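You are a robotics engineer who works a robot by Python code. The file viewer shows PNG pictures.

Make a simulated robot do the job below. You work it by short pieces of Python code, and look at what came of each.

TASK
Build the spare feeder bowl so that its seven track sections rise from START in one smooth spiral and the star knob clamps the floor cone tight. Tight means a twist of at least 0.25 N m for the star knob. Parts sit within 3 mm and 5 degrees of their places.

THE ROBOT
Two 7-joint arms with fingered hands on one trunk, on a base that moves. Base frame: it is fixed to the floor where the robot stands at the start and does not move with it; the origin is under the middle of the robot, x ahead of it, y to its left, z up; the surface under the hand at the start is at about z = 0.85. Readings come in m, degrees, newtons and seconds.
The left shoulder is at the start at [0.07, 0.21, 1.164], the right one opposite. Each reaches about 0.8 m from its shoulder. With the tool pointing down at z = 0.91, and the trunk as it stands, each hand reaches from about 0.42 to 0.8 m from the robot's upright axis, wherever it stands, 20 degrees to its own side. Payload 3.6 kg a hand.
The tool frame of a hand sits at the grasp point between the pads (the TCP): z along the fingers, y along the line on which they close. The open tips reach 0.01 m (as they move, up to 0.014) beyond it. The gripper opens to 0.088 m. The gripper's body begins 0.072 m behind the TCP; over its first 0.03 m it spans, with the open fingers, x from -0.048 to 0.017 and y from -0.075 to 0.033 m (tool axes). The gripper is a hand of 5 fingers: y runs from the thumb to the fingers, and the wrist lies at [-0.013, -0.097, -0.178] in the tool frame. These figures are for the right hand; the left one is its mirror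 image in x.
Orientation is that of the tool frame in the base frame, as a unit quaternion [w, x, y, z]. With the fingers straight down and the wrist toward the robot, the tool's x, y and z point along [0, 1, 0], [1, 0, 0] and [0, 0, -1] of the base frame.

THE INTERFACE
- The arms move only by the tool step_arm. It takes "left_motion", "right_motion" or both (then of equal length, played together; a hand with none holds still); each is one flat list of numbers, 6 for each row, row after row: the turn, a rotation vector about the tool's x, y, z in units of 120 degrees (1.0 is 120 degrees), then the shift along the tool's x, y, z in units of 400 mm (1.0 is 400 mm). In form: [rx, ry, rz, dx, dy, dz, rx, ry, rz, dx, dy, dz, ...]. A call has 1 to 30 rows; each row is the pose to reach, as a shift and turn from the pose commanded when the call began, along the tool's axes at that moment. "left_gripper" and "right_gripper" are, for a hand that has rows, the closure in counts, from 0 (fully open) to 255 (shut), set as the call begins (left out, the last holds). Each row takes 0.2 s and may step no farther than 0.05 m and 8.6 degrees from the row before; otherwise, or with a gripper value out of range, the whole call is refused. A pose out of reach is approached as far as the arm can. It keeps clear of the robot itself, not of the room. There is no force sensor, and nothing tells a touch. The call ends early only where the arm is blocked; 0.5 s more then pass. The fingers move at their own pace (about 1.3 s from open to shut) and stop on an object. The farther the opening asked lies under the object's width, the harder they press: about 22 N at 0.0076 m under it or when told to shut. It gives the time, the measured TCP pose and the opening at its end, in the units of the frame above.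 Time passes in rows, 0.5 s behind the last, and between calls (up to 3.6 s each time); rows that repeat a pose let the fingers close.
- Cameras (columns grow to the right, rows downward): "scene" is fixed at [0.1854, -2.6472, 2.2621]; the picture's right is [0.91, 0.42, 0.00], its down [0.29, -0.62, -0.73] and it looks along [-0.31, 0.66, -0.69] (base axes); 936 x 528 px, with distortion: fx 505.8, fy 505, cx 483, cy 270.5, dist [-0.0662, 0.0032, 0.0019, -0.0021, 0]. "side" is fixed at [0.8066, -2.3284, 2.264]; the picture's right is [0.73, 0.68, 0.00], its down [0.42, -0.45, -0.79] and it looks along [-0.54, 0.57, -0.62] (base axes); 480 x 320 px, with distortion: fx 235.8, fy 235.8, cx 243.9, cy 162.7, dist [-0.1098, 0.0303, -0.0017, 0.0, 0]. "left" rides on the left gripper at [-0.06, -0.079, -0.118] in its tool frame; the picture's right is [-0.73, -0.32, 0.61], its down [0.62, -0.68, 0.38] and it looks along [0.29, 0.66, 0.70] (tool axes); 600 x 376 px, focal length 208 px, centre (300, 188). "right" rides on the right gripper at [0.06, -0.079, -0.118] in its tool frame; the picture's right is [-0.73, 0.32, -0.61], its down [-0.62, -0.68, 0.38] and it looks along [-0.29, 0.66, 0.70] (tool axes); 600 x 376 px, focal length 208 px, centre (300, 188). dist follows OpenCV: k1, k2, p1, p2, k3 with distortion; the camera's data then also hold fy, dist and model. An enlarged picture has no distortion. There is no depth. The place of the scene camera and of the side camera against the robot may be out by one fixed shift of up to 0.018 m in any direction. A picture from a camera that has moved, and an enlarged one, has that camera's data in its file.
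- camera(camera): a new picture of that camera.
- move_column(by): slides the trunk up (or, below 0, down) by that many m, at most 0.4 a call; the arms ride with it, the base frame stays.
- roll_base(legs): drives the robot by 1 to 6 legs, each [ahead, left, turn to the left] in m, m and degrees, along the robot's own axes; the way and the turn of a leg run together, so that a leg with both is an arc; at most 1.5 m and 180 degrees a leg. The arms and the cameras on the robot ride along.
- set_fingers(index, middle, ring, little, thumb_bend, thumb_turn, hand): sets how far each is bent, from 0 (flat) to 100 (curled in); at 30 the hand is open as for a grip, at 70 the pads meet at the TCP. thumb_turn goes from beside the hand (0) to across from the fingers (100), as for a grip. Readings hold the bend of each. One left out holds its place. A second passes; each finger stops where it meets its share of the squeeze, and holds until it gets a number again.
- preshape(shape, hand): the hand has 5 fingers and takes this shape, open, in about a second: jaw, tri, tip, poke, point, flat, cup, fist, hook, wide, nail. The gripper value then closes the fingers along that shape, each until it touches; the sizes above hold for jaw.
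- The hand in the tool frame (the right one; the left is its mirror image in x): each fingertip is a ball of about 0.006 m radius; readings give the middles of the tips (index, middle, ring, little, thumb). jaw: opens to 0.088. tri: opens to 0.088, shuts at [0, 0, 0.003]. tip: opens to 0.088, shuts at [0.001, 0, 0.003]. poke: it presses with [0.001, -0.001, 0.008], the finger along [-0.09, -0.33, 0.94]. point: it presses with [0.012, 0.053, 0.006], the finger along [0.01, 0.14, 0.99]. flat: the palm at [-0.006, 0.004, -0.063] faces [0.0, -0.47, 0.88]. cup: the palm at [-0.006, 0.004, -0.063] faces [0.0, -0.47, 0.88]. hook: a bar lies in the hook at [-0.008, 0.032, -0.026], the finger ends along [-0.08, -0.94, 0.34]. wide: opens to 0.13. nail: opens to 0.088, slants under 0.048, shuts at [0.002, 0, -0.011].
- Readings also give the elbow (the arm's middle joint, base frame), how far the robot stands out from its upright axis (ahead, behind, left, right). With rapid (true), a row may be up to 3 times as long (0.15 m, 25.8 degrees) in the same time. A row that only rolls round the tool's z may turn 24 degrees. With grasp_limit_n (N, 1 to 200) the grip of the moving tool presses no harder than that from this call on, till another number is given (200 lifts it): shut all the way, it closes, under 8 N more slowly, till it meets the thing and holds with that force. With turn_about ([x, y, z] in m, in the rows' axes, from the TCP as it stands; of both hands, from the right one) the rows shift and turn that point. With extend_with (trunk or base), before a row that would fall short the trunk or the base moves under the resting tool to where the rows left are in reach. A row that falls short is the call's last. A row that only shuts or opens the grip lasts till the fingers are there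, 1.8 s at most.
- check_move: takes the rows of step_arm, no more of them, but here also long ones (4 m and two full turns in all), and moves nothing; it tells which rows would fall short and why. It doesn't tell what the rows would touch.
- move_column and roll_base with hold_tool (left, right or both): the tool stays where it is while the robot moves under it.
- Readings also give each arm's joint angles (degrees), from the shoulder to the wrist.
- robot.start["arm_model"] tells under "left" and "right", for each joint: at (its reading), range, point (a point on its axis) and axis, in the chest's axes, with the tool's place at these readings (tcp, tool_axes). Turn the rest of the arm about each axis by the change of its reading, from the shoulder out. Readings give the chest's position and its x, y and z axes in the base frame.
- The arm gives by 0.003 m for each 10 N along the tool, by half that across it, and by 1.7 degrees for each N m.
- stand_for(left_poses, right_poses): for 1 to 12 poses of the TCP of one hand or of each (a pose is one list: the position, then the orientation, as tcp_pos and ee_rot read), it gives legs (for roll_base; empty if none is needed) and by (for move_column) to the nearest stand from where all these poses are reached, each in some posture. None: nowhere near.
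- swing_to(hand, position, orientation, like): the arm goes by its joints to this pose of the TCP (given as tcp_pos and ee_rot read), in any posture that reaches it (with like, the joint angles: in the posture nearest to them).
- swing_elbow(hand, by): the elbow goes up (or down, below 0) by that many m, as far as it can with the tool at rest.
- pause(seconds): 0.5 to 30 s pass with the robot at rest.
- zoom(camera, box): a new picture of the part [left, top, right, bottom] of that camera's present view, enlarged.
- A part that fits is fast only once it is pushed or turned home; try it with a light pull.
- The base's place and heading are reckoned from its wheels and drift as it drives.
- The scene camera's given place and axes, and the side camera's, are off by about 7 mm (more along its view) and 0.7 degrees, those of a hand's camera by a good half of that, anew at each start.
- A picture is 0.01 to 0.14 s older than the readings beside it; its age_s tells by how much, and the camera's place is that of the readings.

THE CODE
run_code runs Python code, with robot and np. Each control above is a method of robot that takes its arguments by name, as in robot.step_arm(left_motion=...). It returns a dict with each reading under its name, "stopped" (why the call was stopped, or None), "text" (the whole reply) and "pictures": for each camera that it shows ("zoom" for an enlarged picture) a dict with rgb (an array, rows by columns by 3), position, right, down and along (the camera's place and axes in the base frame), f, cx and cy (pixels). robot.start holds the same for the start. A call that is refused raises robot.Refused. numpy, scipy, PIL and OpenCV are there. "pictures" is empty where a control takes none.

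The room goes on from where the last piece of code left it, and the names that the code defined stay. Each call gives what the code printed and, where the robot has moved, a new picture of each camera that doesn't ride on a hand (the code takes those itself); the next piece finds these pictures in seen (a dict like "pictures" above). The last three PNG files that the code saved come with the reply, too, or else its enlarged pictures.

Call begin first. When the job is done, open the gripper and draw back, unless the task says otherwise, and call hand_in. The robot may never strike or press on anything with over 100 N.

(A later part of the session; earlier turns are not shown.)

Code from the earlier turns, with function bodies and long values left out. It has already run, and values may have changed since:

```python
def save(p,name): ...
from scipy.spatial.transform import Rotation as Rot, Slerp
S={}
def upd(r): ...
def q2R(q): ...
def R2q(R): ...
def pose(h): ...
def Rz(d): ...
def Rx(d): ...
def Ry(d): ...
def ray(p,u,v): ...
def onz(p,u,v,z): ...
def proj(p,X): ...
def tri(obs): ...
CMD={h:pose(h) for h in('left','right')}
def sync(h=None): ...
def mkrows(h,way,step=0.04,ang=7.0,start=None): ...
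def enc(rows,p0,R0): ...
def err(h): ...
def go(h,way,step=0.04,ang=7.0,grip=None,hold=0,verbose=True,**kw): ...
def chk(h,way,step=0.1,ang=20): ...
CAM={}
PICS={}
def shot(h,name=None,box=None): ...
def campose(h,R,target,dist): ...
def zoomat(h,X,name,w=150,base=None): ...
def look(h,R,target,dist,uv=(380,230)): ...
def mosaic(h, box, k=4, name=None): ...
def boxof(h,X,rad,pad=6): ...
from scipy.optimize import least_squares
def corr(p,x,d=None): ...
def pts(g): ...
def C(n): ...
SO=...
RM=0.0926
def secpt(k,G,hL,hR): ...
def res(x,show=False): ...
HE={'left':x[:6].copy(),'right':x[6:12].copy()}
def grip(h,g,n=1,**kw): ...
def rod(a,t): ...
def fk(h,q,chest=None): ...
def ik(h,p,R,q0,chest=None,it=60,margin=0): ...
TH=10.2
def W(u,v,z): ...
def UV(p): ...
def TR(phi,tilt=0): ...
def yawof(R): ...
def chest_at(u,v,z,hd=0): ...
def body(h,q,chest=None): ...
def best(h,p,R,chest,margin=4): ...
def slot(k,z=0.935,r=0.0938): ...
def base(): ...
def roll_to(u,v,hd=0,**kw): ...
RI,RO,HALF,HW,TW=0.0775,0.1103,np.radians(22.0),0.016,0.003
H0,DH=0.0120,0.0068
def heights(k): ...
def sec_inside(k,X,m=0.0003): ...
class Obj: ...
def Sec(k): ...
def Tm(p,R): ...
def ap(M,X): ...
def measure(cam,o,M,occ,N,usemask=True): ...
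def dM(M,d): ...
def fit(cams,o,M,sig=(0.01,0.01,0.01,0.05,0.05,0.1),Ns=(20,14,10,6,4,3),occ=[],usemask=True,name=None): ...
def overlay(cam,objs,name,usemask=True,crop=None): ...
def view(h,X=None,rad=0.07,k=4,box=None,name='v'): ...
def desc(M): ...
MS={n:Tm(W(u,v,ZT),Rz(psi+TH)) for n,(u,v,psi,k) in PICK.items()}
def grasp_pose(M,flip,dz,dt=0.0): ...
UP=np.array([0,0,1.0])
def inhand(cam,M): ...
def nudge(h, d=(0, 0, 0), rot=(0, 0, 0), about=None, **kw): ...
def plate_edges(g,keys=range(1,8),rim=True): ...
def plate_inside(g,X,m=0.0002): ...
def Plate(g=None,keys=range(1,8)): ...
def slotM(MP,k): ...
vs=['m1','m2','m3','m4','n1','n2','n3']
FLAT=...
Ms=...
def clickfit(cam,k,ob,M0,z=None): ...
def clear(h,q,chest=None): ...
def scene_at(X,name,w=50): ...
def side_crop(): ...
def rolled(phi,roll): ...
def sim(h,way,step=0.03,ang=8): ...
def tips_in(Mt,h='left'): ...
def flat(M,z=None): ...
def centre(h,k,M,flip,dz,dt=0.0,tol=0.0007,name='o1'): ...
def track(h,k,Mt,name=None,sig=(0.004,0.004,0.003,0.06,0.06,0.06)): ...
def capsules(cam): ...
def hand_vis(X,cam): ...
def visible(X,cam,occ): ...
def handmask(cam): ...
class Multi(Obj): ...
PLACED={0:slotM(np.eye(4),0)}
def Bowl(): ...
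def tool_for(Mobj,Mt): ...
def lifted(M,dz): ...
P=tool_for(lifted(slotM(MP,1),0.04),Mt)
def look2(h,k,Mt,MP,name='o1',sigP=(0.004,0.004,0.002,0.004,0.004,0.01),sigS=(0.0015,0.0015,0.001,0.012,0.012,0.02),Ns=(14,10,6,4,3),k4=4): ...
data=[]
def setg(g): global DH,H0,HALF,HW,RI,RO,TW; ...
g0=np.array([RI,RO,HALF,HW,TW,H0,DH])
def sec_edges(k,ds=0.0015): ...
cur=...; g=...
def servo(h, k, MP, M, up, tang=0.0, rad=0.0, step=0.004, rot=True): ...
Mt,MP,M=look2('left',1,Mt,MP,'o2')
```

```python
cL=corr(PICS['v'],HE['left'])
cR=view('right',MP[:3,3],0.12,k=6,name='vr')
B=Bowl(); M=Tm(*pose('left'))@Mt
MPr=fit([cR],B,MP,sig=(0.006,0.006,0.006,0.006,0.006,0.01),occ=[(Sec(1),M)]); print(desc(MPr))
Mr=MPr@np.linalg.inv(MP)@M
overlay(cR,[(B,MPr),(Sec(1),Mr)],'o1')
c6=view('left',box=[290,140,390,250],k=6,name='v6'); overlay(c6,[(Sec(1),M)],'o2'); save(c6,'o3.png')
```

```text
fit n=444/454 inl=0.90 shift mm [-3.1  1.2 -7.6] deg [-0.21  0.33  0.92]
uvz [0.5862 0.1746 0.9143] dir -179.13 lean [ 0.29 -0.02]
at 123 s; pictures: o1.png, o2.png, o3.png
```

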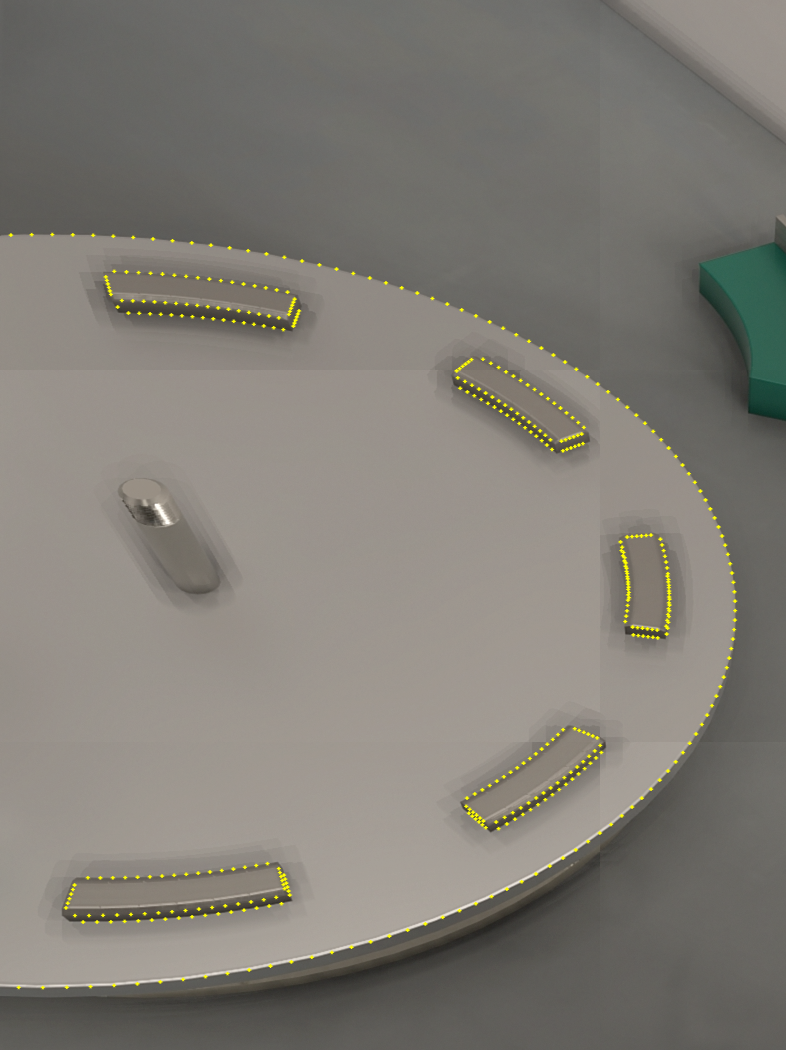

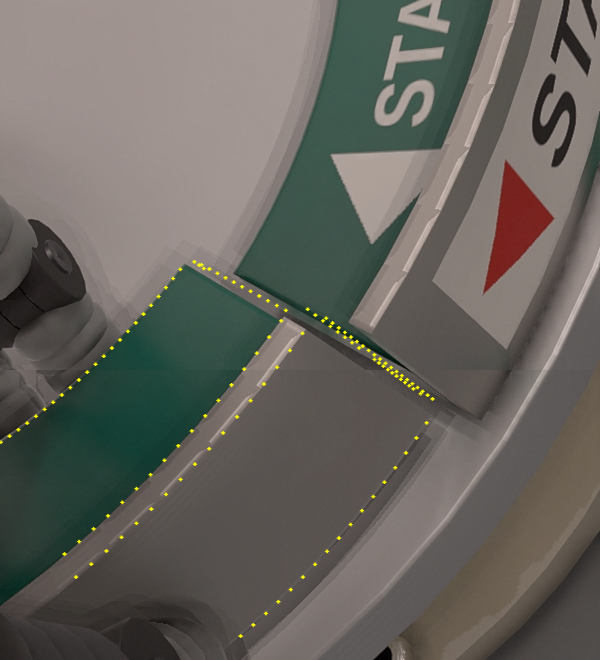

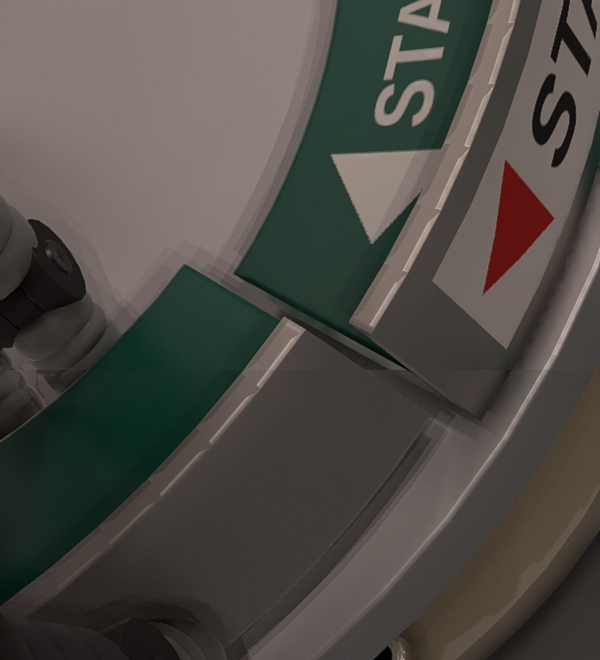

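```python
def mkMt(p,xa,za):
    xa=np.array(xa,float);xa/=np.linalg.norm(xa); za=np.array(za,float); za-=xa*(za@xa); za/=np.linalg.norm(za)
    return Tm(np.array(p)/1000,np.stack([xa,np.cross(za,xa),za],1))
Mt0=mkMt((2.9,2.1,11.6),(-0.006,-1,-0.013),(-0.007,0.014,-1))
M=Tm(*pose('left'))@Mt0
c6=view('left',box=[270,140,370,264],k=6,name='v6'); overlay(c6,[(Sec(1),M)],'o1')
M2=fit([c6],Sec(1),M,sig=(0.001,0.001,0.001,0.008,0.008,0.01),Ns=(3,3),occ=[(B,MP)]); inhand(c6,M2); overlay(c6,[(Sec(1),M2)],'o2')
def rel(k,MP,M):
    Rel=np.linalg.inv(slotM(MP,k))@M; print('REL rad,tang,up mm',(Rel[:3,3]*1000).round(2),'rot deg',np.degrees(Rot.from_matrix(Rel[:3,:3]).as_rotvec()).round(2)); return Rel
rel(1,MP,M); rel(1,MP,M2)
```

```text
fit n=105/121 inl=0.54 shift mm [-0.6  0.3 -0.2] deg [0.18 0.47 0.22]
in hand mm [ 2.7  1.4 11.7] x axis [-0.01  -1.    -0.021] z axis [-0.003  0.021 -1.   ]
REL rad,tang,up mm [-2.47 -1.45  6.32] rot deg [-1.27  0.33  0.64]
REL rad,tang,up mm [-1.81 -1.26  6.17] rot deg [-1.07 -0.13  0.86]
at 123 s; pictures: o1.png, o2.png
```

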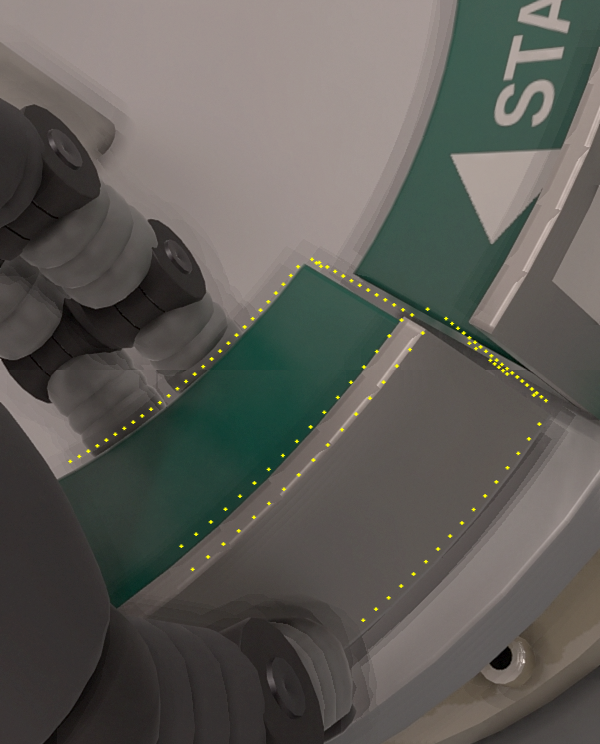

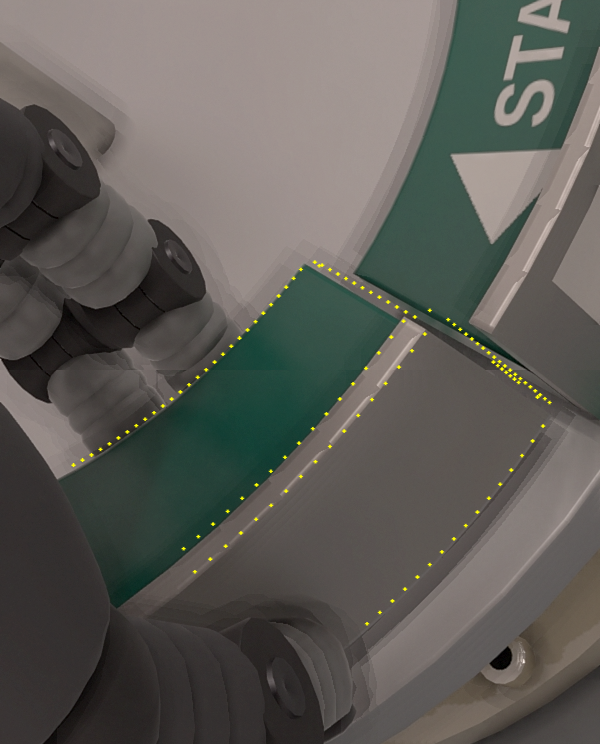

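```python
ACC={'left':[],'right':[]}
for n,p in PICS.items():
    if 'tool' in p:
        t,R=p['tool']; A=np.stack([p['right'],p['down'],p['along']],1); h=p['hand']
        d=R.T@(p['position']-t); ACC[h].append((d,R.T@A)); print(n,h,(d*1000).round(1),np.degrees(Rot.from_matrix(CAM[h][1].T@R.T@A).as_rotvec()).round(2))
```

```text
m1 left [ -58.8  -77.8 -117.1] [-0.18 -0.14  0.19]
m2 left [ -59.7  -78.1 -118.1] [-0.07 -0.11  0.02]
m3 left [ -59.2  -78.6 -118.2] [-0.03 -0.08  0.16]
m4 left [ -59.9  -78.1 -118.5] [-0.01 -0.21  0.12]
n1 left [ -60.9  -77.9 -119.8] [ 0.05 -0.09  0.05]
n2 left [ -60.4  -79.3 -120.3] [ 0.01 -0.18 -0.02]
n3 left [ -60.   -77.3 -118.3] [ 0.02 -0.21 -0.04]
n4 left [ -62.   -78.3 -118.9] [-0.12 -0.19  0.2 ]
n5 right [  60.3  -78.6 -116.6] [-0.03  0.06  0.01]
t1 left [ -60.2  -78.5 -118.7] [ 0.12 -0.1   0.01]
t2 left [ -60.2  -78.5 -118.7] [ 0.12 -0.1   0.01]
v left [ -59.   -78.8 -119.9] [0.03 0.06 0.13]
vr right [  61.1  -80.2 -118. ] [-0.05  0.06 -0.24]
v6 left [ -59.   -78.8 -119.9] [0.03 0.06 0.13]
at 123 s; pictures: none, as the robot has not moved
```

```python
CAMN={'left':(np.mean([a[0] for a in ACC['left']]+[CAM['left'][0]],0),Rot.from_matrix([a[1] for a in ACC['left']]).mean().as_matrix()),
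      'right':(np.array([0.0603,-0.079,-0.1178]),Rot.from_matrix([a[1] for a in ACC['right']]+[CAM['right'][1]]).mean().as_matrix())}
print(CAMN); CAM.update(CAMN)
def view(h,X=None,rad=0.07,k=4,box=None,name='v'):
    q=mosaic(h,box or boxof(h,X,rad),k); q['tips']=S[h+'_fingertips']; t,R=q['tool']; A=R@CAMN[h][1]
    q.update(position=t+R@CAMN[h][0],right=A[:,0],down=A[:,1],along=A[:,2]); PICS[name]=q; return corr(q,HE[h])
def intool(c):
    t,R=c['tool']; q={k:v for k,v in c.items() if k!='caps'}; q.update(position=R.T@(c['position']-t),right=R.T@c['right'],down=R.T@c['down'],along=R.T@c['along'],tool=(np.zeros(3),np.eye(3))); return q
def show_mt(Mt): print('in hand mm',(Mt[:3,3]*1000).round(1),'x axis',Mt[:3,0].round(3),'z axis',Mt[:3,2].round(3))
nudge('left',(0,0,0.03),step=0.006)
c1=view('left',box=[262,130,362,254],k=6)
M=fit([c1],Sec(1),Tm(*pose('left'))@Mt0,sig=(0.002,0.002,0.002,0.012,0.012,0.02),Ns=(14,10,6,4,3)); Mt=inhand(c1,M); overlay(c1,[(Sec(1),M)],'o1')
nudge('left',(-0.012,0.012,0.02),step=0.006)
c2=view('left',box=[262,130,362,254],k=6)
M=fit([c2],Sec(1),Tm(*pose('left'))@Mt0,sig=(0.002,0.002,0.002,0.012,0.012,0.02),Ns=(14,10,6,4,3)); Mt=inhand(c2,M); overlay(c2,[(Sec(1),M)],'o2')
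```

```text
{'left': (array([-0.0601, -0.0783, -0.1189]), array([[-0.7256,  0.6243,  0.2894],
       [-0.3236, -0.6807,  0.6572],
       [ 0.6073,  0.3832,  0.6959]])), 'right': (array([ 0.0603, -0.079 , -0.1178]), array([[-0.7263, -0.6238, -0.2888],
       [ 0.3241, -0.6812,  0.6564],
       [-0.6062,  0.3831,  0.6969]]))}
left at [0.4739 0.3254 0.9711] err mm [ 0.8 -1.8 -0.1] deg [ 0.2 -0.1  0.3] w 0.0289 J [49.5, 90.7, -84.9, 122.2, 80.1, -23.0, -16.7]
fit n=133/134 inl=0.75 shift mm [-0.8  0.6 -0.6] deg [-0.35  0.58 -0.33]
in hand mm [ 2.7  1.1 12.1] x axis [-0.    -1.    -0.016] z axis [ 0.004  0.016 -1.   ]
left at [0.4593 0.3355 0.99  ] err mm [ 0.1 -1.4 -1.2] deg [ 0.2 -0.1  0.3] w 0.0289 J [50.0, 95.6, -83.8, 124.6, 87.4, -23.8, -23.3]
fit n=133/133 inl=0.74 shift mm [-0.8  0.6 -0.6] deg [-0.44  0.67 -0.45]
in hand mm [ 2.8  1.1 12.2] x axis [ 0.002 -1.    -0.016] z axis [ 0.007  0.016 -1.   ]
at 126 s; pictures: scene, side, o1.png, o2.png
```

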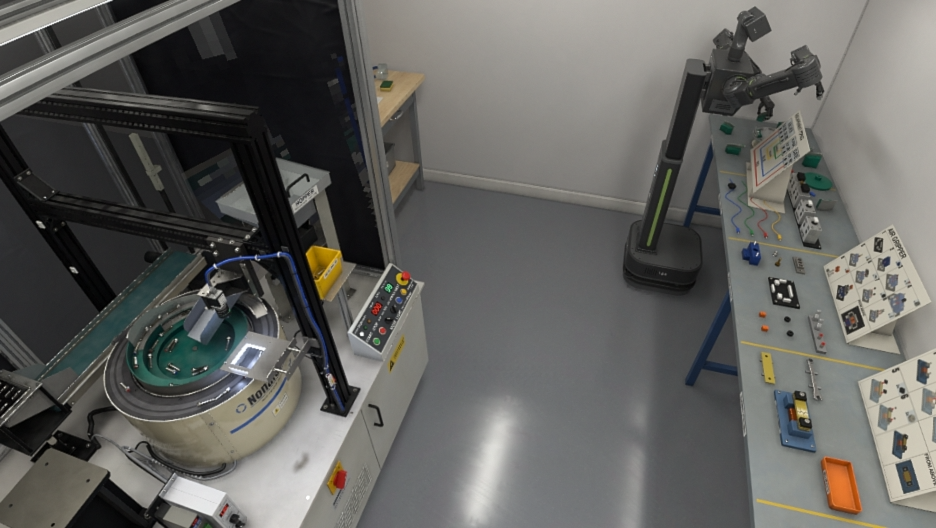

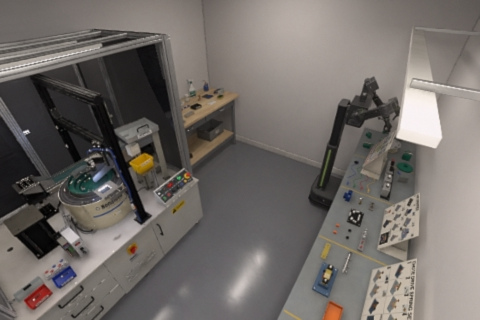

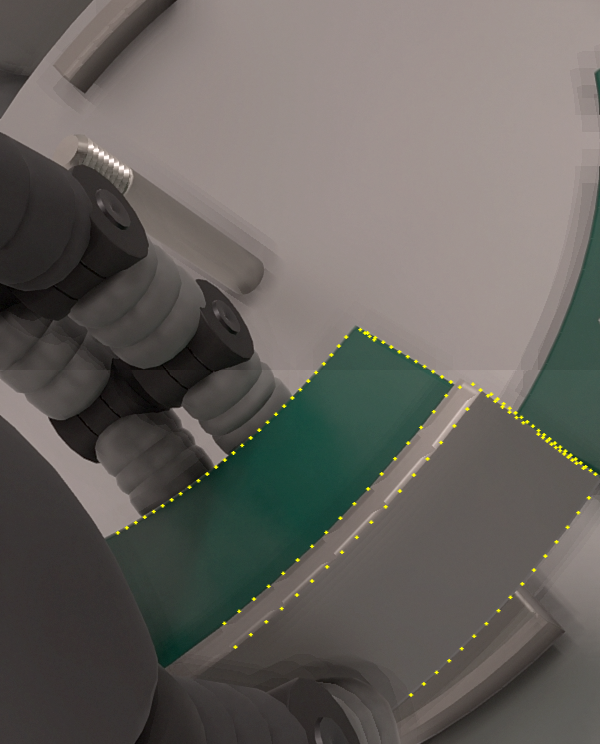

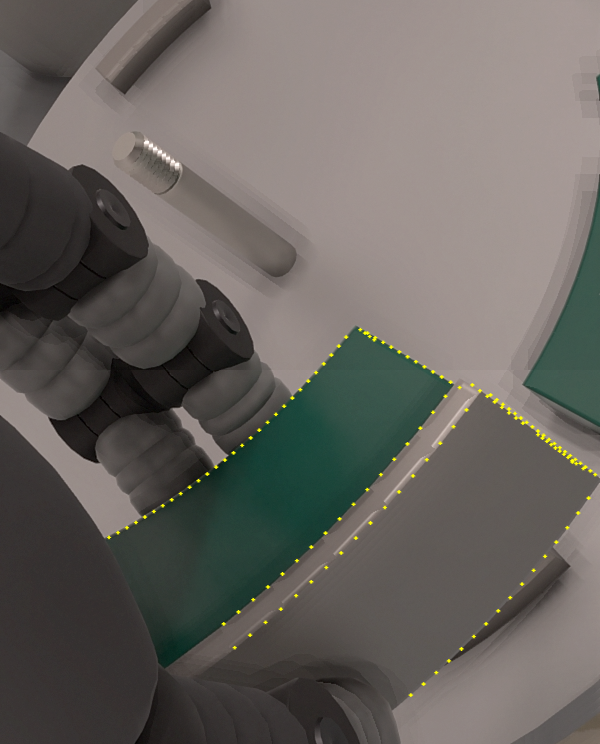

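```python
def look3(h,k,Mt,MP,name='o1',Ns=(14,10,6,4,3)):
    M=Tm(*pose(h))@Mt; b1=boxof(h,MP[:3,3],0.115); b2=boxof(h,M[:3,3]+UP*heights(k)[0]*0.4,0.05)
    bx=[min(b1[0],b2[0]),min(b1[1],b2[1]),max(b1[2],b2[2]),max(b1[3],b2[3])]
    if h=='left': bx[0]=max(bx[0],200)
    else: bx[2]=min(bx[2],400)
    c=view(h,box=bx,k=4); B=Bowl()
    MP=fit([c],B,MP,sig=(0.004,0.004,0.002,0.003,0.003,0.01),occ=[(Sec(k),M)],Ns=Ns)
    print('plate',desc(MP),'w',S[h+'_grip_width']); rel(k,MP,M)
    overlay(c,[(B,MP),(Sec(k),M)],name); return MP,M
go('left',tool_for(slotM(MP,1)@Tm([0,-0.001,0.034],np.eye(3)),Mt),step=0.008)
MP,M=look3('left',1,Mt,MP)
servo('left',1,MP,M,0.016,-0.001)
MP,M=look3('left',1,Mt,MP)
servo('left',1,MP,M,0.0085,0)
MP,M=look3('left',1,Mt,MP)
```

```text
left at [0.4715 0.3253 0.9685] err mm [ 0.3 -1.6  0.3] deg [ 0.1 -0.3  0. ] w 0.0289 J [48.6, 90.7, -84.6, 122.2, 80.1, -22.5, -16.9]
fit n=594/610 inl=0.91 shift mm [ 0.5 -0.3  0.3] deg [-0.06 -0.08 -0.05]
plate uvz [0.5898 0.1731 0.9222] dir 179.90 lean [-0.12 -0.17] w 0.0289
REL rad,tang,up mm [-0.68  0.35 34.12] rot deg [-0.21  0.07  0.09]
left at [0.4715 0.3275 0.9495] err mm [ 0.  -1.  -0.6] deg [ 0.2 -0.4  0.1] w 0.0289 J [47.1, 88.9, -85.6, 119.7, 79.6, -20.3, -18.0]
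fit n=572/592 inl=0.93 shift mm [-0.2 -0.6 -1.3] deg [-0.03 -0.01  0.05]
plate uvz [0.5897 0.1725 0.9209] dir 179.94 lean [-0.13 -0.15] w 0.0289
REL rad,tang,up mm [ 0.84 -2.01 16.44] rot deg [-0.22  0.04  0.04]
left at [0.471  0.3264 0.942 ] err mm [-0.  -0.1 -0.2] deg [ 0.1 -0.1  0.1] w 0.0289 J [46.3, 87.7, -86.0, 118.5, 79.3, -19.8, -17.9]
fit n=561/581 inl=0.93 shift mm [0.1 0.7 1.4] deg [ 0.02 -0.01 -0.1 ]
plate uvz [0.5897 0.1732 0.9223] dir 179.84 lean [-0.13 -0.16] w 0.0289
REL rad,tang,up mm [0.21 0.02 7.52] rot deg [ 0.3  -0.22  0.04]
at 130 s; pictures: scene, side, o1.png
```

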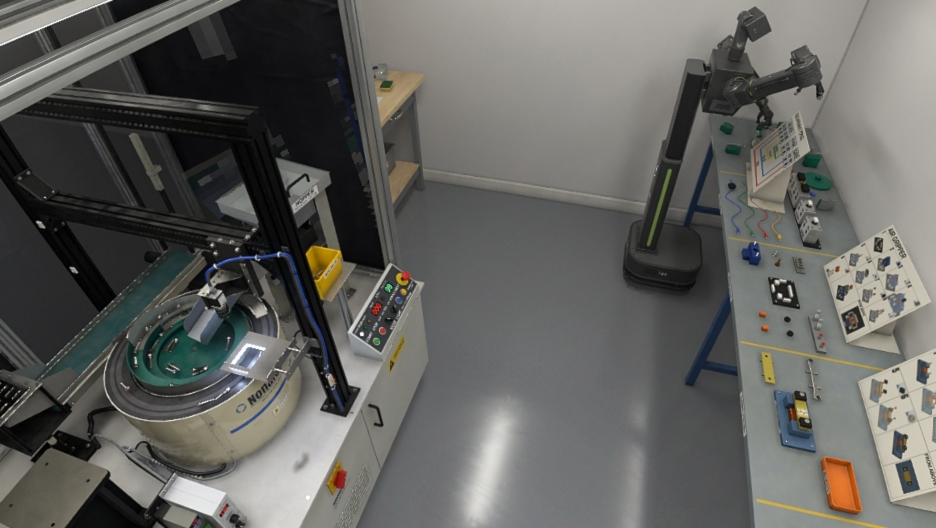

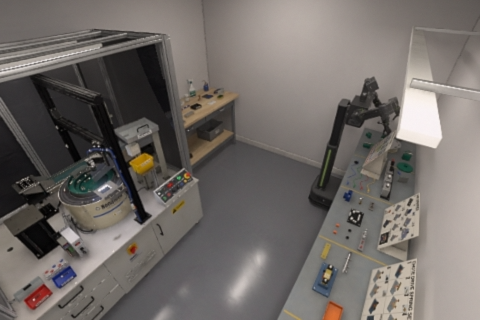

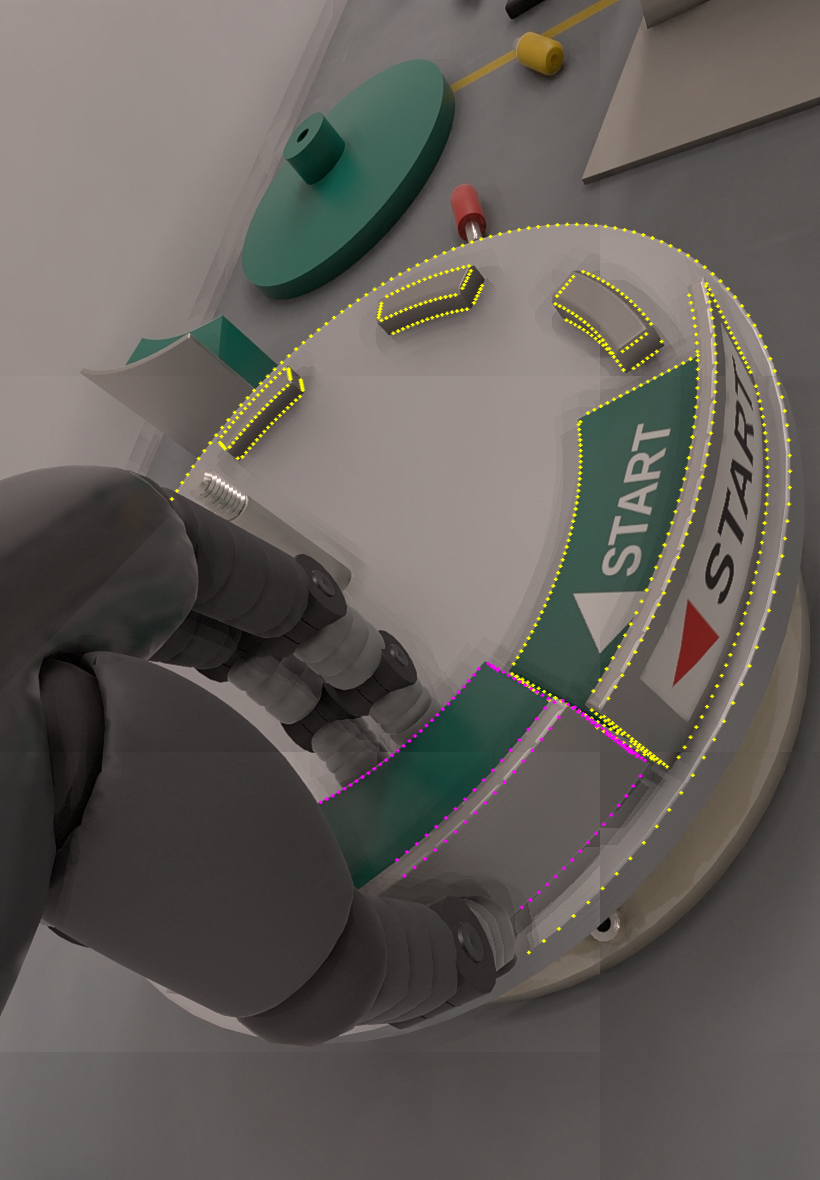

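```python
servo('left',1,MP,M,0.003,0,step=0.0015,rot=False)
MP,M=look3('left',1,Mt,MP)
c1=view('left',box=[275,130,375,254],k=6); overlay(c1,[(Sec(1),M)],'o2')
print(S['left_fingertips'])
```

```text
left at [0.4726 0.3262 0.9364] err mm [ 1.4 -0.2 -1.3] deg [ 0.1 -0.1  0.1] w 0.0289 J [45.9, 87.1, -86.2, 117.8, 79.0, -19.2, -17.8]
fit n=562/581 inl=0.93 shift mm [ 0.8 -0.6 -0.7] deg [-0.    0.01 -0.05]
plate uvz [0.5905 0.1726 0.9216] dir 179.79 lean [-0.12 -0.16] w 0.0289
REL rad,tang,up mm [-0.24 -0.5   2.61] rot deg [ 0.29 -0.21  0.09]
[[-0.0078, 0.0211, 0.0049], [0.0083, 0.0193, 0.0025], [0.0209, -0.0057, -0.0539], [0.0312, -0.0048, -0.0592], [-0.0002, -0.0214, 0.0022]]
at 131 s; pictures: scene, side, o1.png, o2.png
```

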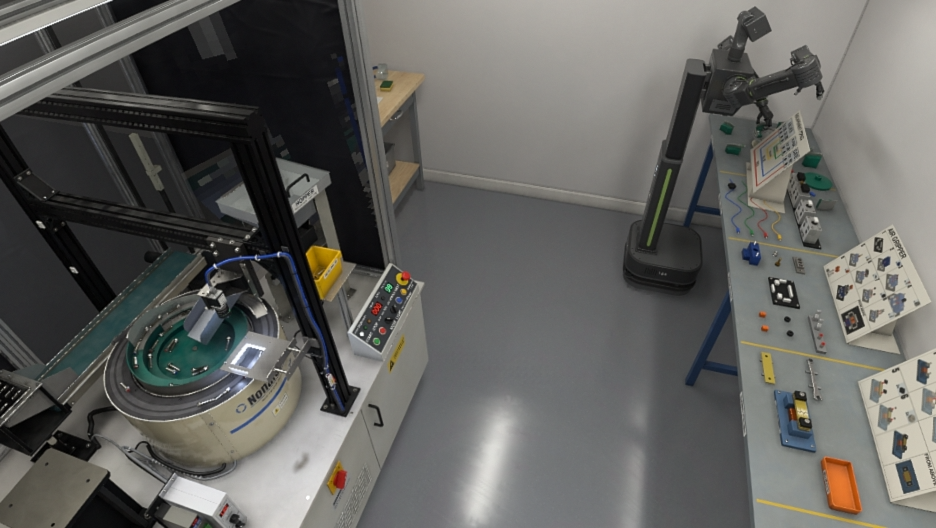

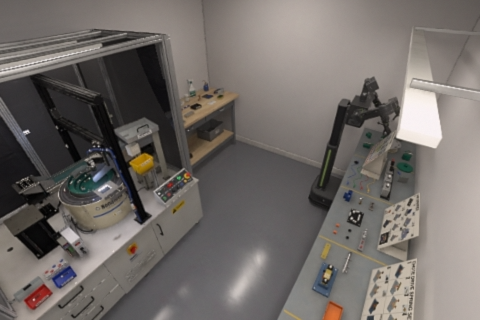

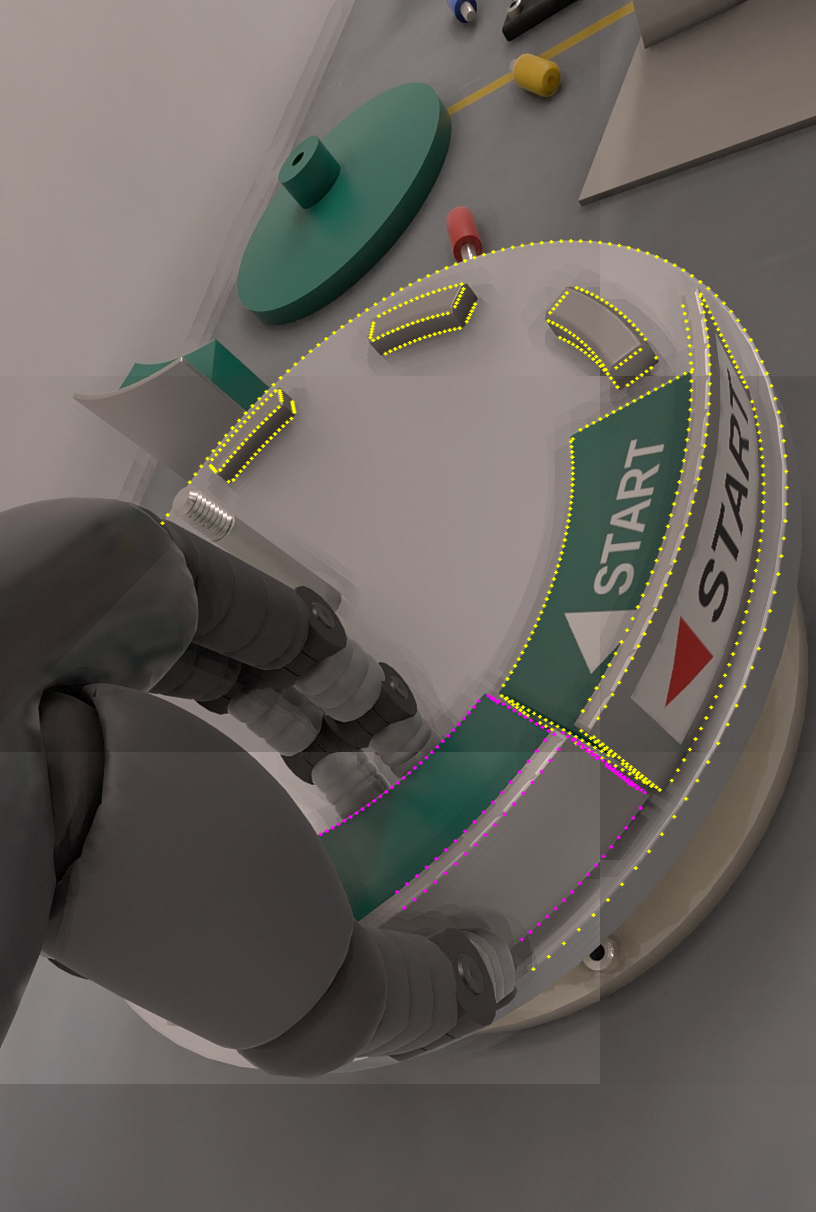

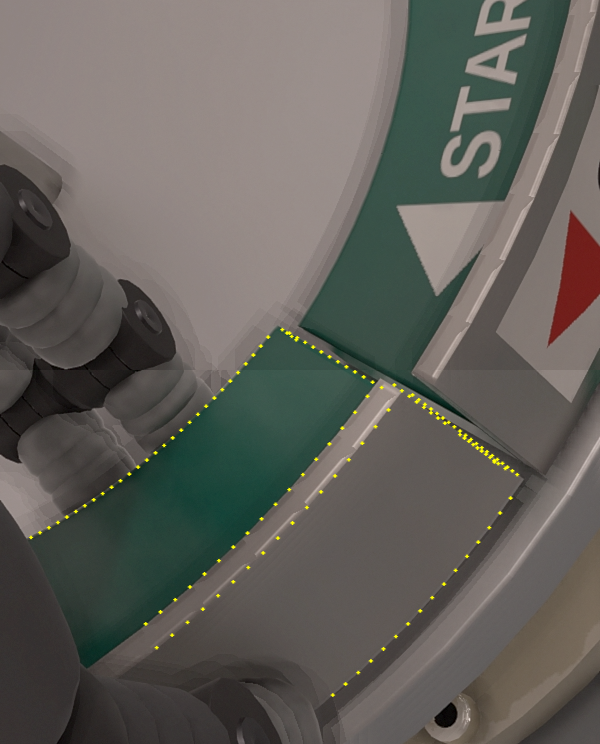

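```python
servo('left',1,MP,M,-0.0008,0,step=0.0012,rot=False)
MP,M=look3('left',1,Mt,MP)
c1=view('left',box=[275,130,375,254],k=6); overlay(c1,[(Sec(1),M)],'o2')
grip('left',115)
nudge('left',(0,0,0.03),step=0.008); nudge('left',(0,0,0.07))
def verify(h,k,MP,name='o1'):
    c=view(h,MP[:3,3],0.12); B=Bowl(); M=slotM(MP,k)
    MP=fit([c],B,MP,sig=(0.004,0.004,0.002,0.003,0.003,0.01),occ=[(Sec(k),M)],Ns=(14,10,6,4,3))
    M=fit([c],Sec(k),slotM(MP,k),sig=(0.002,0.002,0.002,0.02,0.02,0.02),occ=[(B,MP)],Ns=(10,6,4,3)); Rel=rel(k,MP,M)
    overlay(c,[(B,MP),(Sec(k),M)],name); save(c,name+'raw.png'); return MP,Rel
nudge('left',(-0.02,0.03,0.01))
MP,Rel=verify('left',1,MP)
```

```text
left at [0.4715 0.3261 0.9356] err mm [ 0.7 -0.   1.4] deg [ 0.1 -0.1  0.1] w 0.0289 J [45.7, 86.9, -86.4, 117.7, 78.4, -18.9, -17.4]
fit n=560/577 inl=0.91 shift mm [-0.4  0.6  1.4] deg [-0.01  0.01  0.  ]
plate uvz [0.5901 0.1732 0.923 ] dir 179.79 lean [-0.11 -0.15] w 0.0289
REL rad,tang,up mm [-0.08  0.35  0.37] rot deg [ 0.28 -0.21  0.09]
115 w 0.0479 [48.0, 48.0, 96.0, 97.0, 48.0, 100.0] [[-0.0073, 0.0299, 0.0049], [0.0069, 0.0295, 0.0035], [0.0214, -0.0061, -0.0472], [0.0302, -0.0059, -0.0522], [0.0002, -0.0311, 0.0032]] None
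left at [0.4698 0.3254 0.9643] err mm [-1.  -0.7  0.1] deg [ 0.3 -0.1  0.3] w 0.0481 J [47.5, 90.2, -84.0, 121.3, 81.1, -22.4, -17.9]
left at [0.4704 0.3246 1.0334] err mm [-0.4 -1.5 -0.8] deg [ 0.1 -0.1  0.1] w 0.0481 J [52.2, 96.7, -76.9, 128.2, 89.4, -31.6, -18.9]
left at [0.4465 0.3503 1.0445] err mm [ 0.7 -1.8  0.3] deg [ 0.1 -0.1  0.1] w 0.0481 J [55.5, 103.5, -80.1, 128.0, 101.6, -31.9, -32.4]
fit n=717/732 inl=0.91 shift mm [-0.4 -0.7 -1.6] deg [0.03 0.08 0.06]
fit n=228/233 inl=0.98 shift mm [-0.7 -0.1  0.6] deg [ 0.15 -0.08 -0.2 ]
REL rad,tang,up mm [0.39 0.54 0.59] rot deg [-0.17 -0.05 -0.2 ]
at 136 s; pictures: scene, side, o2.png, o1.png, o1raw.png
```

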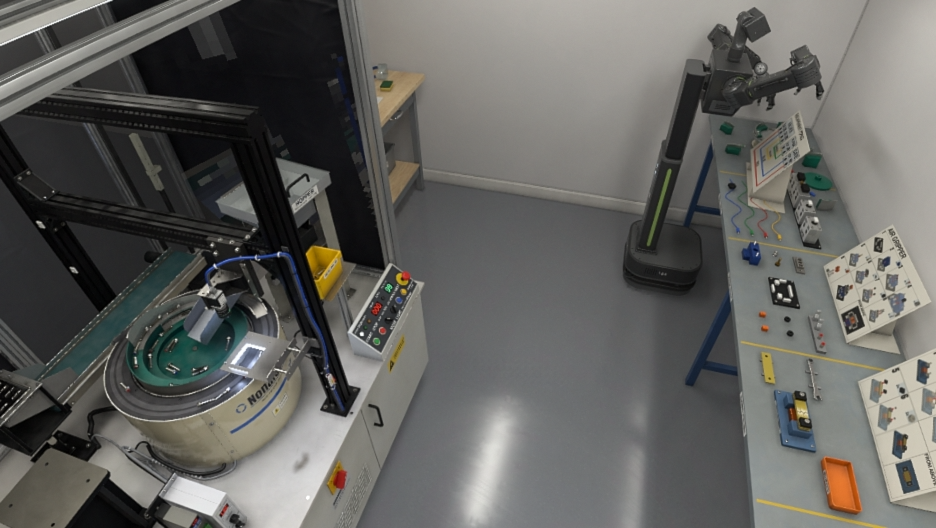

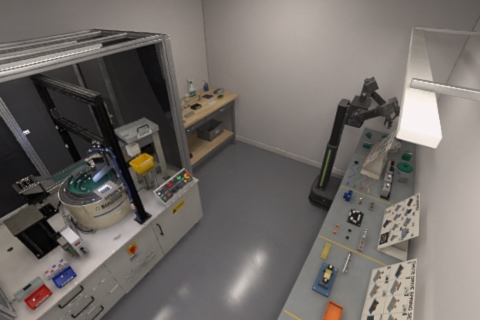

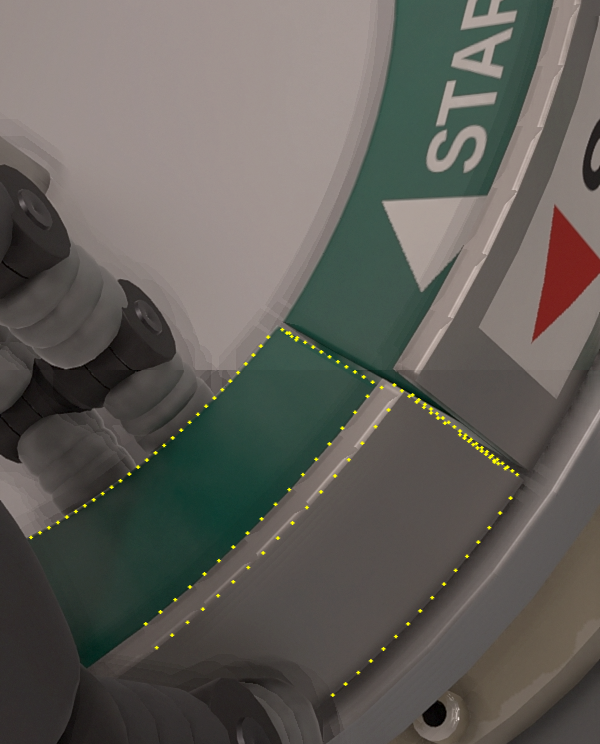

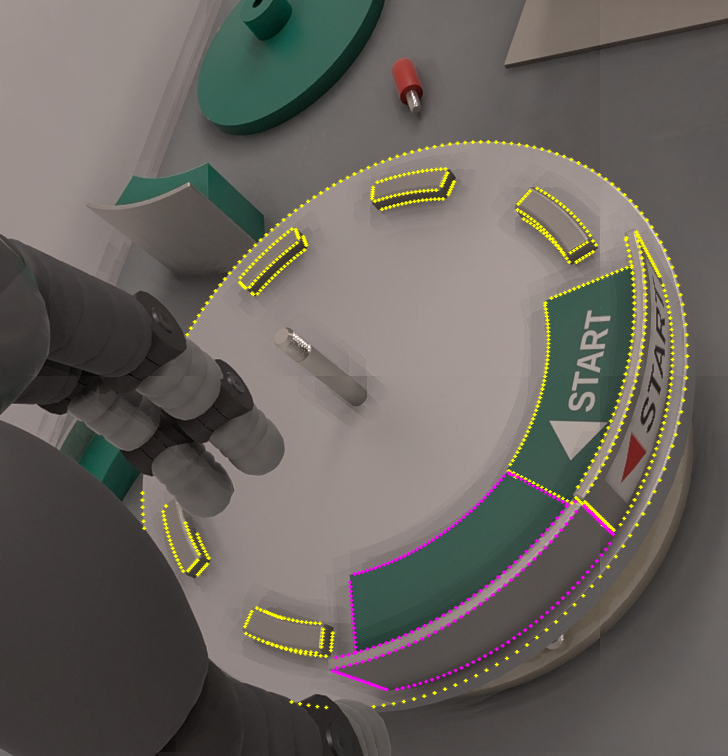

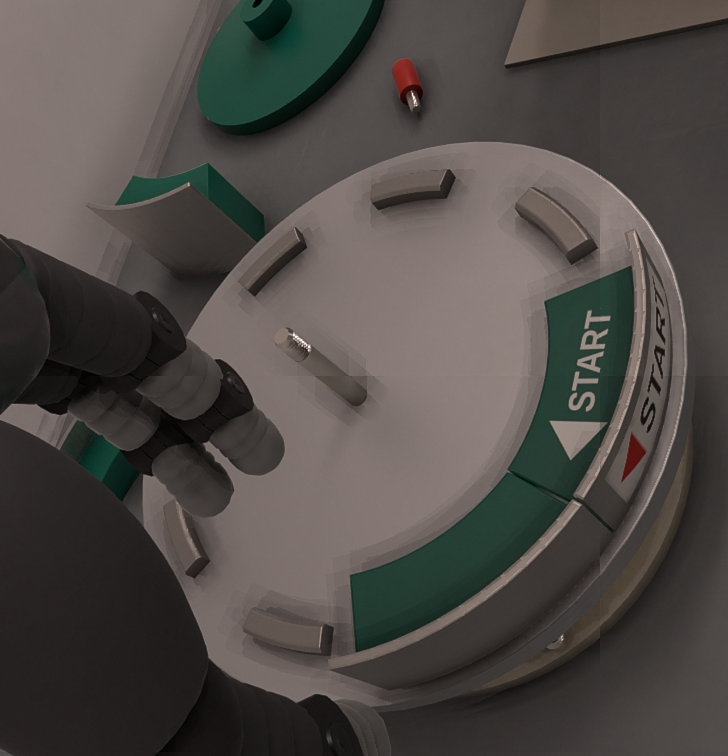

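```python
PLACED[1]=slotM(np.eye(4),1)
def simat(h,way,chest,q0=None,step=0.03,ang=8):
    q=np.array(S[h+'_joint angles'] if q0 is None else q0); worst={}; ok_all=True; p,R,_,_=fk(h,q,chest); qs=[]
    for i,wp in enumerate(way):
        for p,R in mkrows(h,[wp],step,ang,start=(p,R)):
            q,ok=ik(h,p,R,q,chest,margin=1); ok_all&=ok
            for k,v in clear(h,q,chest).items(): worst[k]=min(worst.get(k,9),v)
        qs.append(('' if ok else 'X')+str(q.round(0).astype(int).tolist()))
    print('ok' if ok_all else 'FAIL',worst,*qs); return ok_all
for ub,zc in[(0.2,1.32),(0.24,1.32),(0.2,1.27),(0.24,1.38)]:
    print(ub,zc,end=' ')
    simat('left',[(W(0.7985,0.1815,1.0),TR(-33)),(W(0.7985,0.1815,0.866),TR(-33)),(W(0.7985,0.1815,1.01),TR(-33)),(W(0.68,0.26,1.01),TR(30)),(W(0.59,0.268,0.99),TR(90)),(W(0.59,0.268,0.936),TR(90))],chest_at(ub,-0.083,zc))
```

```text
0.2 1.32 FAIL {'side': 0.055, 'back': 0.033, 'sign': 0.159} [62, 53, -75, 82, 79, -44, -7] [51, 42, -76, 61, 85, -31, -24] [64, 53, -75, 83, 80, -45, -7] [53, 72, -74, 118, 34, -73, 86] X[109, 54, -146, 119, 65, -80, 160] [99, 48, -146, 114, 61, -79, 167]
0.24 1.32 FAIL {'side': 0.055, 'back': 0.033, 'sign': 0.168} [60, 59, -75, 93, 74, -43, 0] [49, 49, -79, 74, 76, -27, -11] [61, 60, -75, 94, 75, -44, 0] [49, 77, -73, 126, 31, -73, 90] X[108, 61, -146, 125, 61, -80, 160] X[98, 54, -146, 121, 56, -80, 169]
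0.2 1.27 FAIL {'side': 0.055, 'back': 0.033, 'sign': 0.17} [66, 55, -72, 86, 80, -50, -5] [55, 47, -75, 71, 80, -36, -15] [67, 55, -72, 86, 80, -51, -5] [60, 74, -73, 121, 40, -78, 83] X[117, 57, -146, 121, 70, -80, 153] X[108, 53, -146, 119, 65, -80, 160]
0.24 1.38 FAIL {'side': 0.055, 'back': 0.033, 'sign': 0.161} [56, 56, -79, 86, 74, -35, -2] [45, 41, -79, 60, 88, -22, -26] [58, 57, -80, 88, 74, -36, -2] [40, 72, -72, 119, 22, -69, 93] X[97, 53, -146, 120, 55, -80, 169] X[83, 51, -139, 112, 50, -80, 171]
at 136 s; pictures: none, as the robot has not moved
```

```python
for ub,vb,zc,hd in[(0.05,-0.083,1.32,0),(0.1,-0.083,1.32,0),(0.1,-0.083,1.38,0),(0.13,-0.16,1.36,0),(0.2,-0.2,1.36,0),(0.2,-0.2,1.32,15),(0.2,-0.14,1.36,20)]:
    print(ub,vb,zc,hd,end=' ')
    simat('left',[(W(0.62,0.26,1.01),TR(0)),(W(0.59,0.268,0.99),TR(90)),(W(0.59,0.268,0.936),TR(90))],chest_at(ub,vb,zc,hd))
    simat('left',[(W(0.7985,0.1815,1.0),TR(-33)),(W(0.7985,0.1815,0.866),TR(-33))],chest_at(ub,vb,zc,hd))
```

```text
0.05 -0.083 1.32 0 ok {'side': 0.055, 'back': 0.205, 'sign': 0.158} [59, 64, -73, 94, 53, -49, 40] [98, 38, -133, 84, 75, -80, 141] [90, 35, -134, 77, 73, -75, 142]
FAIL {'side': 0.055, 'back': 0.065, 'sign': 0.182} X[72, 21, -72, 23, 99, -48, -44] X[56, 18, -67, 23, 99, -36, -51]
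0.1 -0.083 1.32 0 ok {'side': 0.055, 'back': 0.205, 'sign': 0.158} [56, 72, -74, 107, 48, -49, 48] [103, 42, -139, 98, 72, -80, 149] [95, 39, -139, 91, 70, -75, 152]
FAIL {'side': 0.055, 'back': 0.033, 'sign': 0.197} [69, 29, -71, 38, 93, -49, -35] X[57, 20, -66, 23, 99, -37, -53]
0.1 -0.083 1.38 0 ok {'side': 0.055, 'back': 0.205, 'sign': 0.158} [51, 68, -77, 100, 41, -42, 52] [89, 43, -130, 91, 65, -80, 149] [81, 38, -130, 82, 63, -75, 151]
FAIL {'side': 0.055, 'back': 0.034, 'sign': 0.172} X[68, 16, -67, 11, 101, -46, -56] X[53, 10, -57, 5, 106, -35, -73]
0.13 -0.16 1.36 0 ok {'side': 0.132, 'back': 0.205, 'sign': 0.158} [53, 80, -79, 100, 53, -33, 39] [91, 58, -128, 97, 58, -80, 142] [83, 53, -129, 89, 56, -74, 145]
FAIL {'side': 0.132, 'back': 0.033, 'sign': 0.136} [65, 35, -71, 35, 103, -48, -49] X[56, 17, -52, 3, 106, -42, -80]
0.2 -0.2 1.36 0 ok {'side': 0.172, 'back': 0.205, 'sign': 0.158} [52, 92, -87, 107, 54, -23, 39] [94, 72, -133, 108, 49, -80, 142] [86, 66, -134, 101, 48, -73, 147]
FAIL {'side': 0.172, 'back': 0.033, 'sign': 0.122} [60, 55, -75, 62, 104, -42, -41] X[52, 28, -62, 11, 119, -45, -82]
0.2 -0.2 1.32 15 ok {'side': 0.163, 'back': 0.205, 'sign': 0.158} [57, 72, -75, 102, 63, -42, 23] [99, 49, -132, 102, 59, -80, 138] [92, 45, -133, 96, 57, -75, 141]
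FAIL {'side': 0.163, 'back': 0.033, 'sign': 0.147} [69, 29, -71, 44, 97, -53, -45] X[57, 17, -65, 23, 102, -44, -66]
0.2 -0.14 1.36 20 ok {'side': 0.106, 'back': 0.205, 'sign': 0.158} [54, 58, -76, 103, 48, -46, 35] [92, 32, -131, 97, 61, -80, 147] [85, 29, -132, 90, 58, -76, 148]
FAIL {'side': 0.105, 'back': 0.033, 'sign': 0.151} [66, 15, -73, 38, 92, -48, -43] X[57, -2, -62, 3, 103, -40, -77]
at 136 s; pictures: none, as the robot has not moved
```

```python
def must(ok):
    if not ok: raise RuntimeError('move fell short')
def safe_go(h,way,**kw):
    if isinstance(way,tuple): way=[way]
    ok,w=sim(h,way); r=robot.check_move(**{h+'_motion':enc(mkrows(h,way,0.12,25),*CMD[h])})
    if 'every row' not in r['text'] or min(w.values())<0.008: print(r['text']); raise RuntimeError('not safe')
    must(go(h,way,**kw)); print('  clear',clear(h,S[h+'_joint angles']))
def find(h,k,M,name='o1',rad=0.06,Ns=(20,14,10,6,4,3),occ=[],sz=0.001):
    c=view(h,M[:3,3]+UP*heights(k)[0]*0.5,rad)
    M=fit([c],Sec(k),flat(M),sig=(0.008,0.008,sz,2e-3,2e-3,0.05),Ns=Ns,occ=occ); print(desc(M)); overlay(c,[(Sec(k),M)],name); return M
safe_go('left',(W(0.62,0.25,1.06),TR(-33)))
r=roll_to(0.21,-0.083,0.2)
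grip('left',100)
safe_go('left',(W(0.785,0.185,0.99),TR(-33)))
ME=find('left',2,MS['E'],occ=[(Bowl(),MP)]); shot('left','s1')
```

```text
sim ok {'side': 0.05, 'back': 0.212, 'sign': 0.257} [ 60.  83. -71. 113.  84. -44.  -4.]
left at [0.5643 0.354  1.0605] err mm [-1.6 -1.8  0.5] deg [ 0.1 -0.2  0.1] w 0.0481 J [61.3, 83.4, -73.9, 114.6, 83.1, -42.8, -2.5]
  clear {'side': 0.056, 'back': 0.216, 'sign': 0.255}
base [ 0.2144 -0.0816  0.3   ] None out [0.521, 0.267, 0.578, 0.425] chest z 1.3172
100 w 0.0538 [46.0, 46.0, 95.0, 96.0, 46.0, 100.0] [[-0.0066, 0.0329, 0.0039], [0.0066, 0.0332, 0.0033], [0.0214, -0.0061, -0.0472], [0.0302, -0.0059, -0.0522], [0.0003, -0.0325, 0.0026]] None
sim ok {'side': 0.065, 'back': 0.047, 'sign': 0.213} [ 61.  56. -76.  88.  77. -42.  -3.]
left at [0.7408 0.3211 0.9871] err mm [ 1.   0.  -2.9] deg [ 0.   0.  -0.2] w 0.0539 J [60.1, 56.5, -74.9, 88.5, 75.7, -42.5, -2.9]
  clear {'side': 0.12, 'back': 0.049, 'sign': 0.212}
fit n=281/281 inl=0.99 shift mm [-2.1 -0.   0.1] deg [ 0.04  0.01 -0.29]
uvz [0.7964 0.1815 0.8517] dir -32.99 lean [ 0.01 -0.04]
at 142 s; pictures: scene, side, o1.png, s1.png
```

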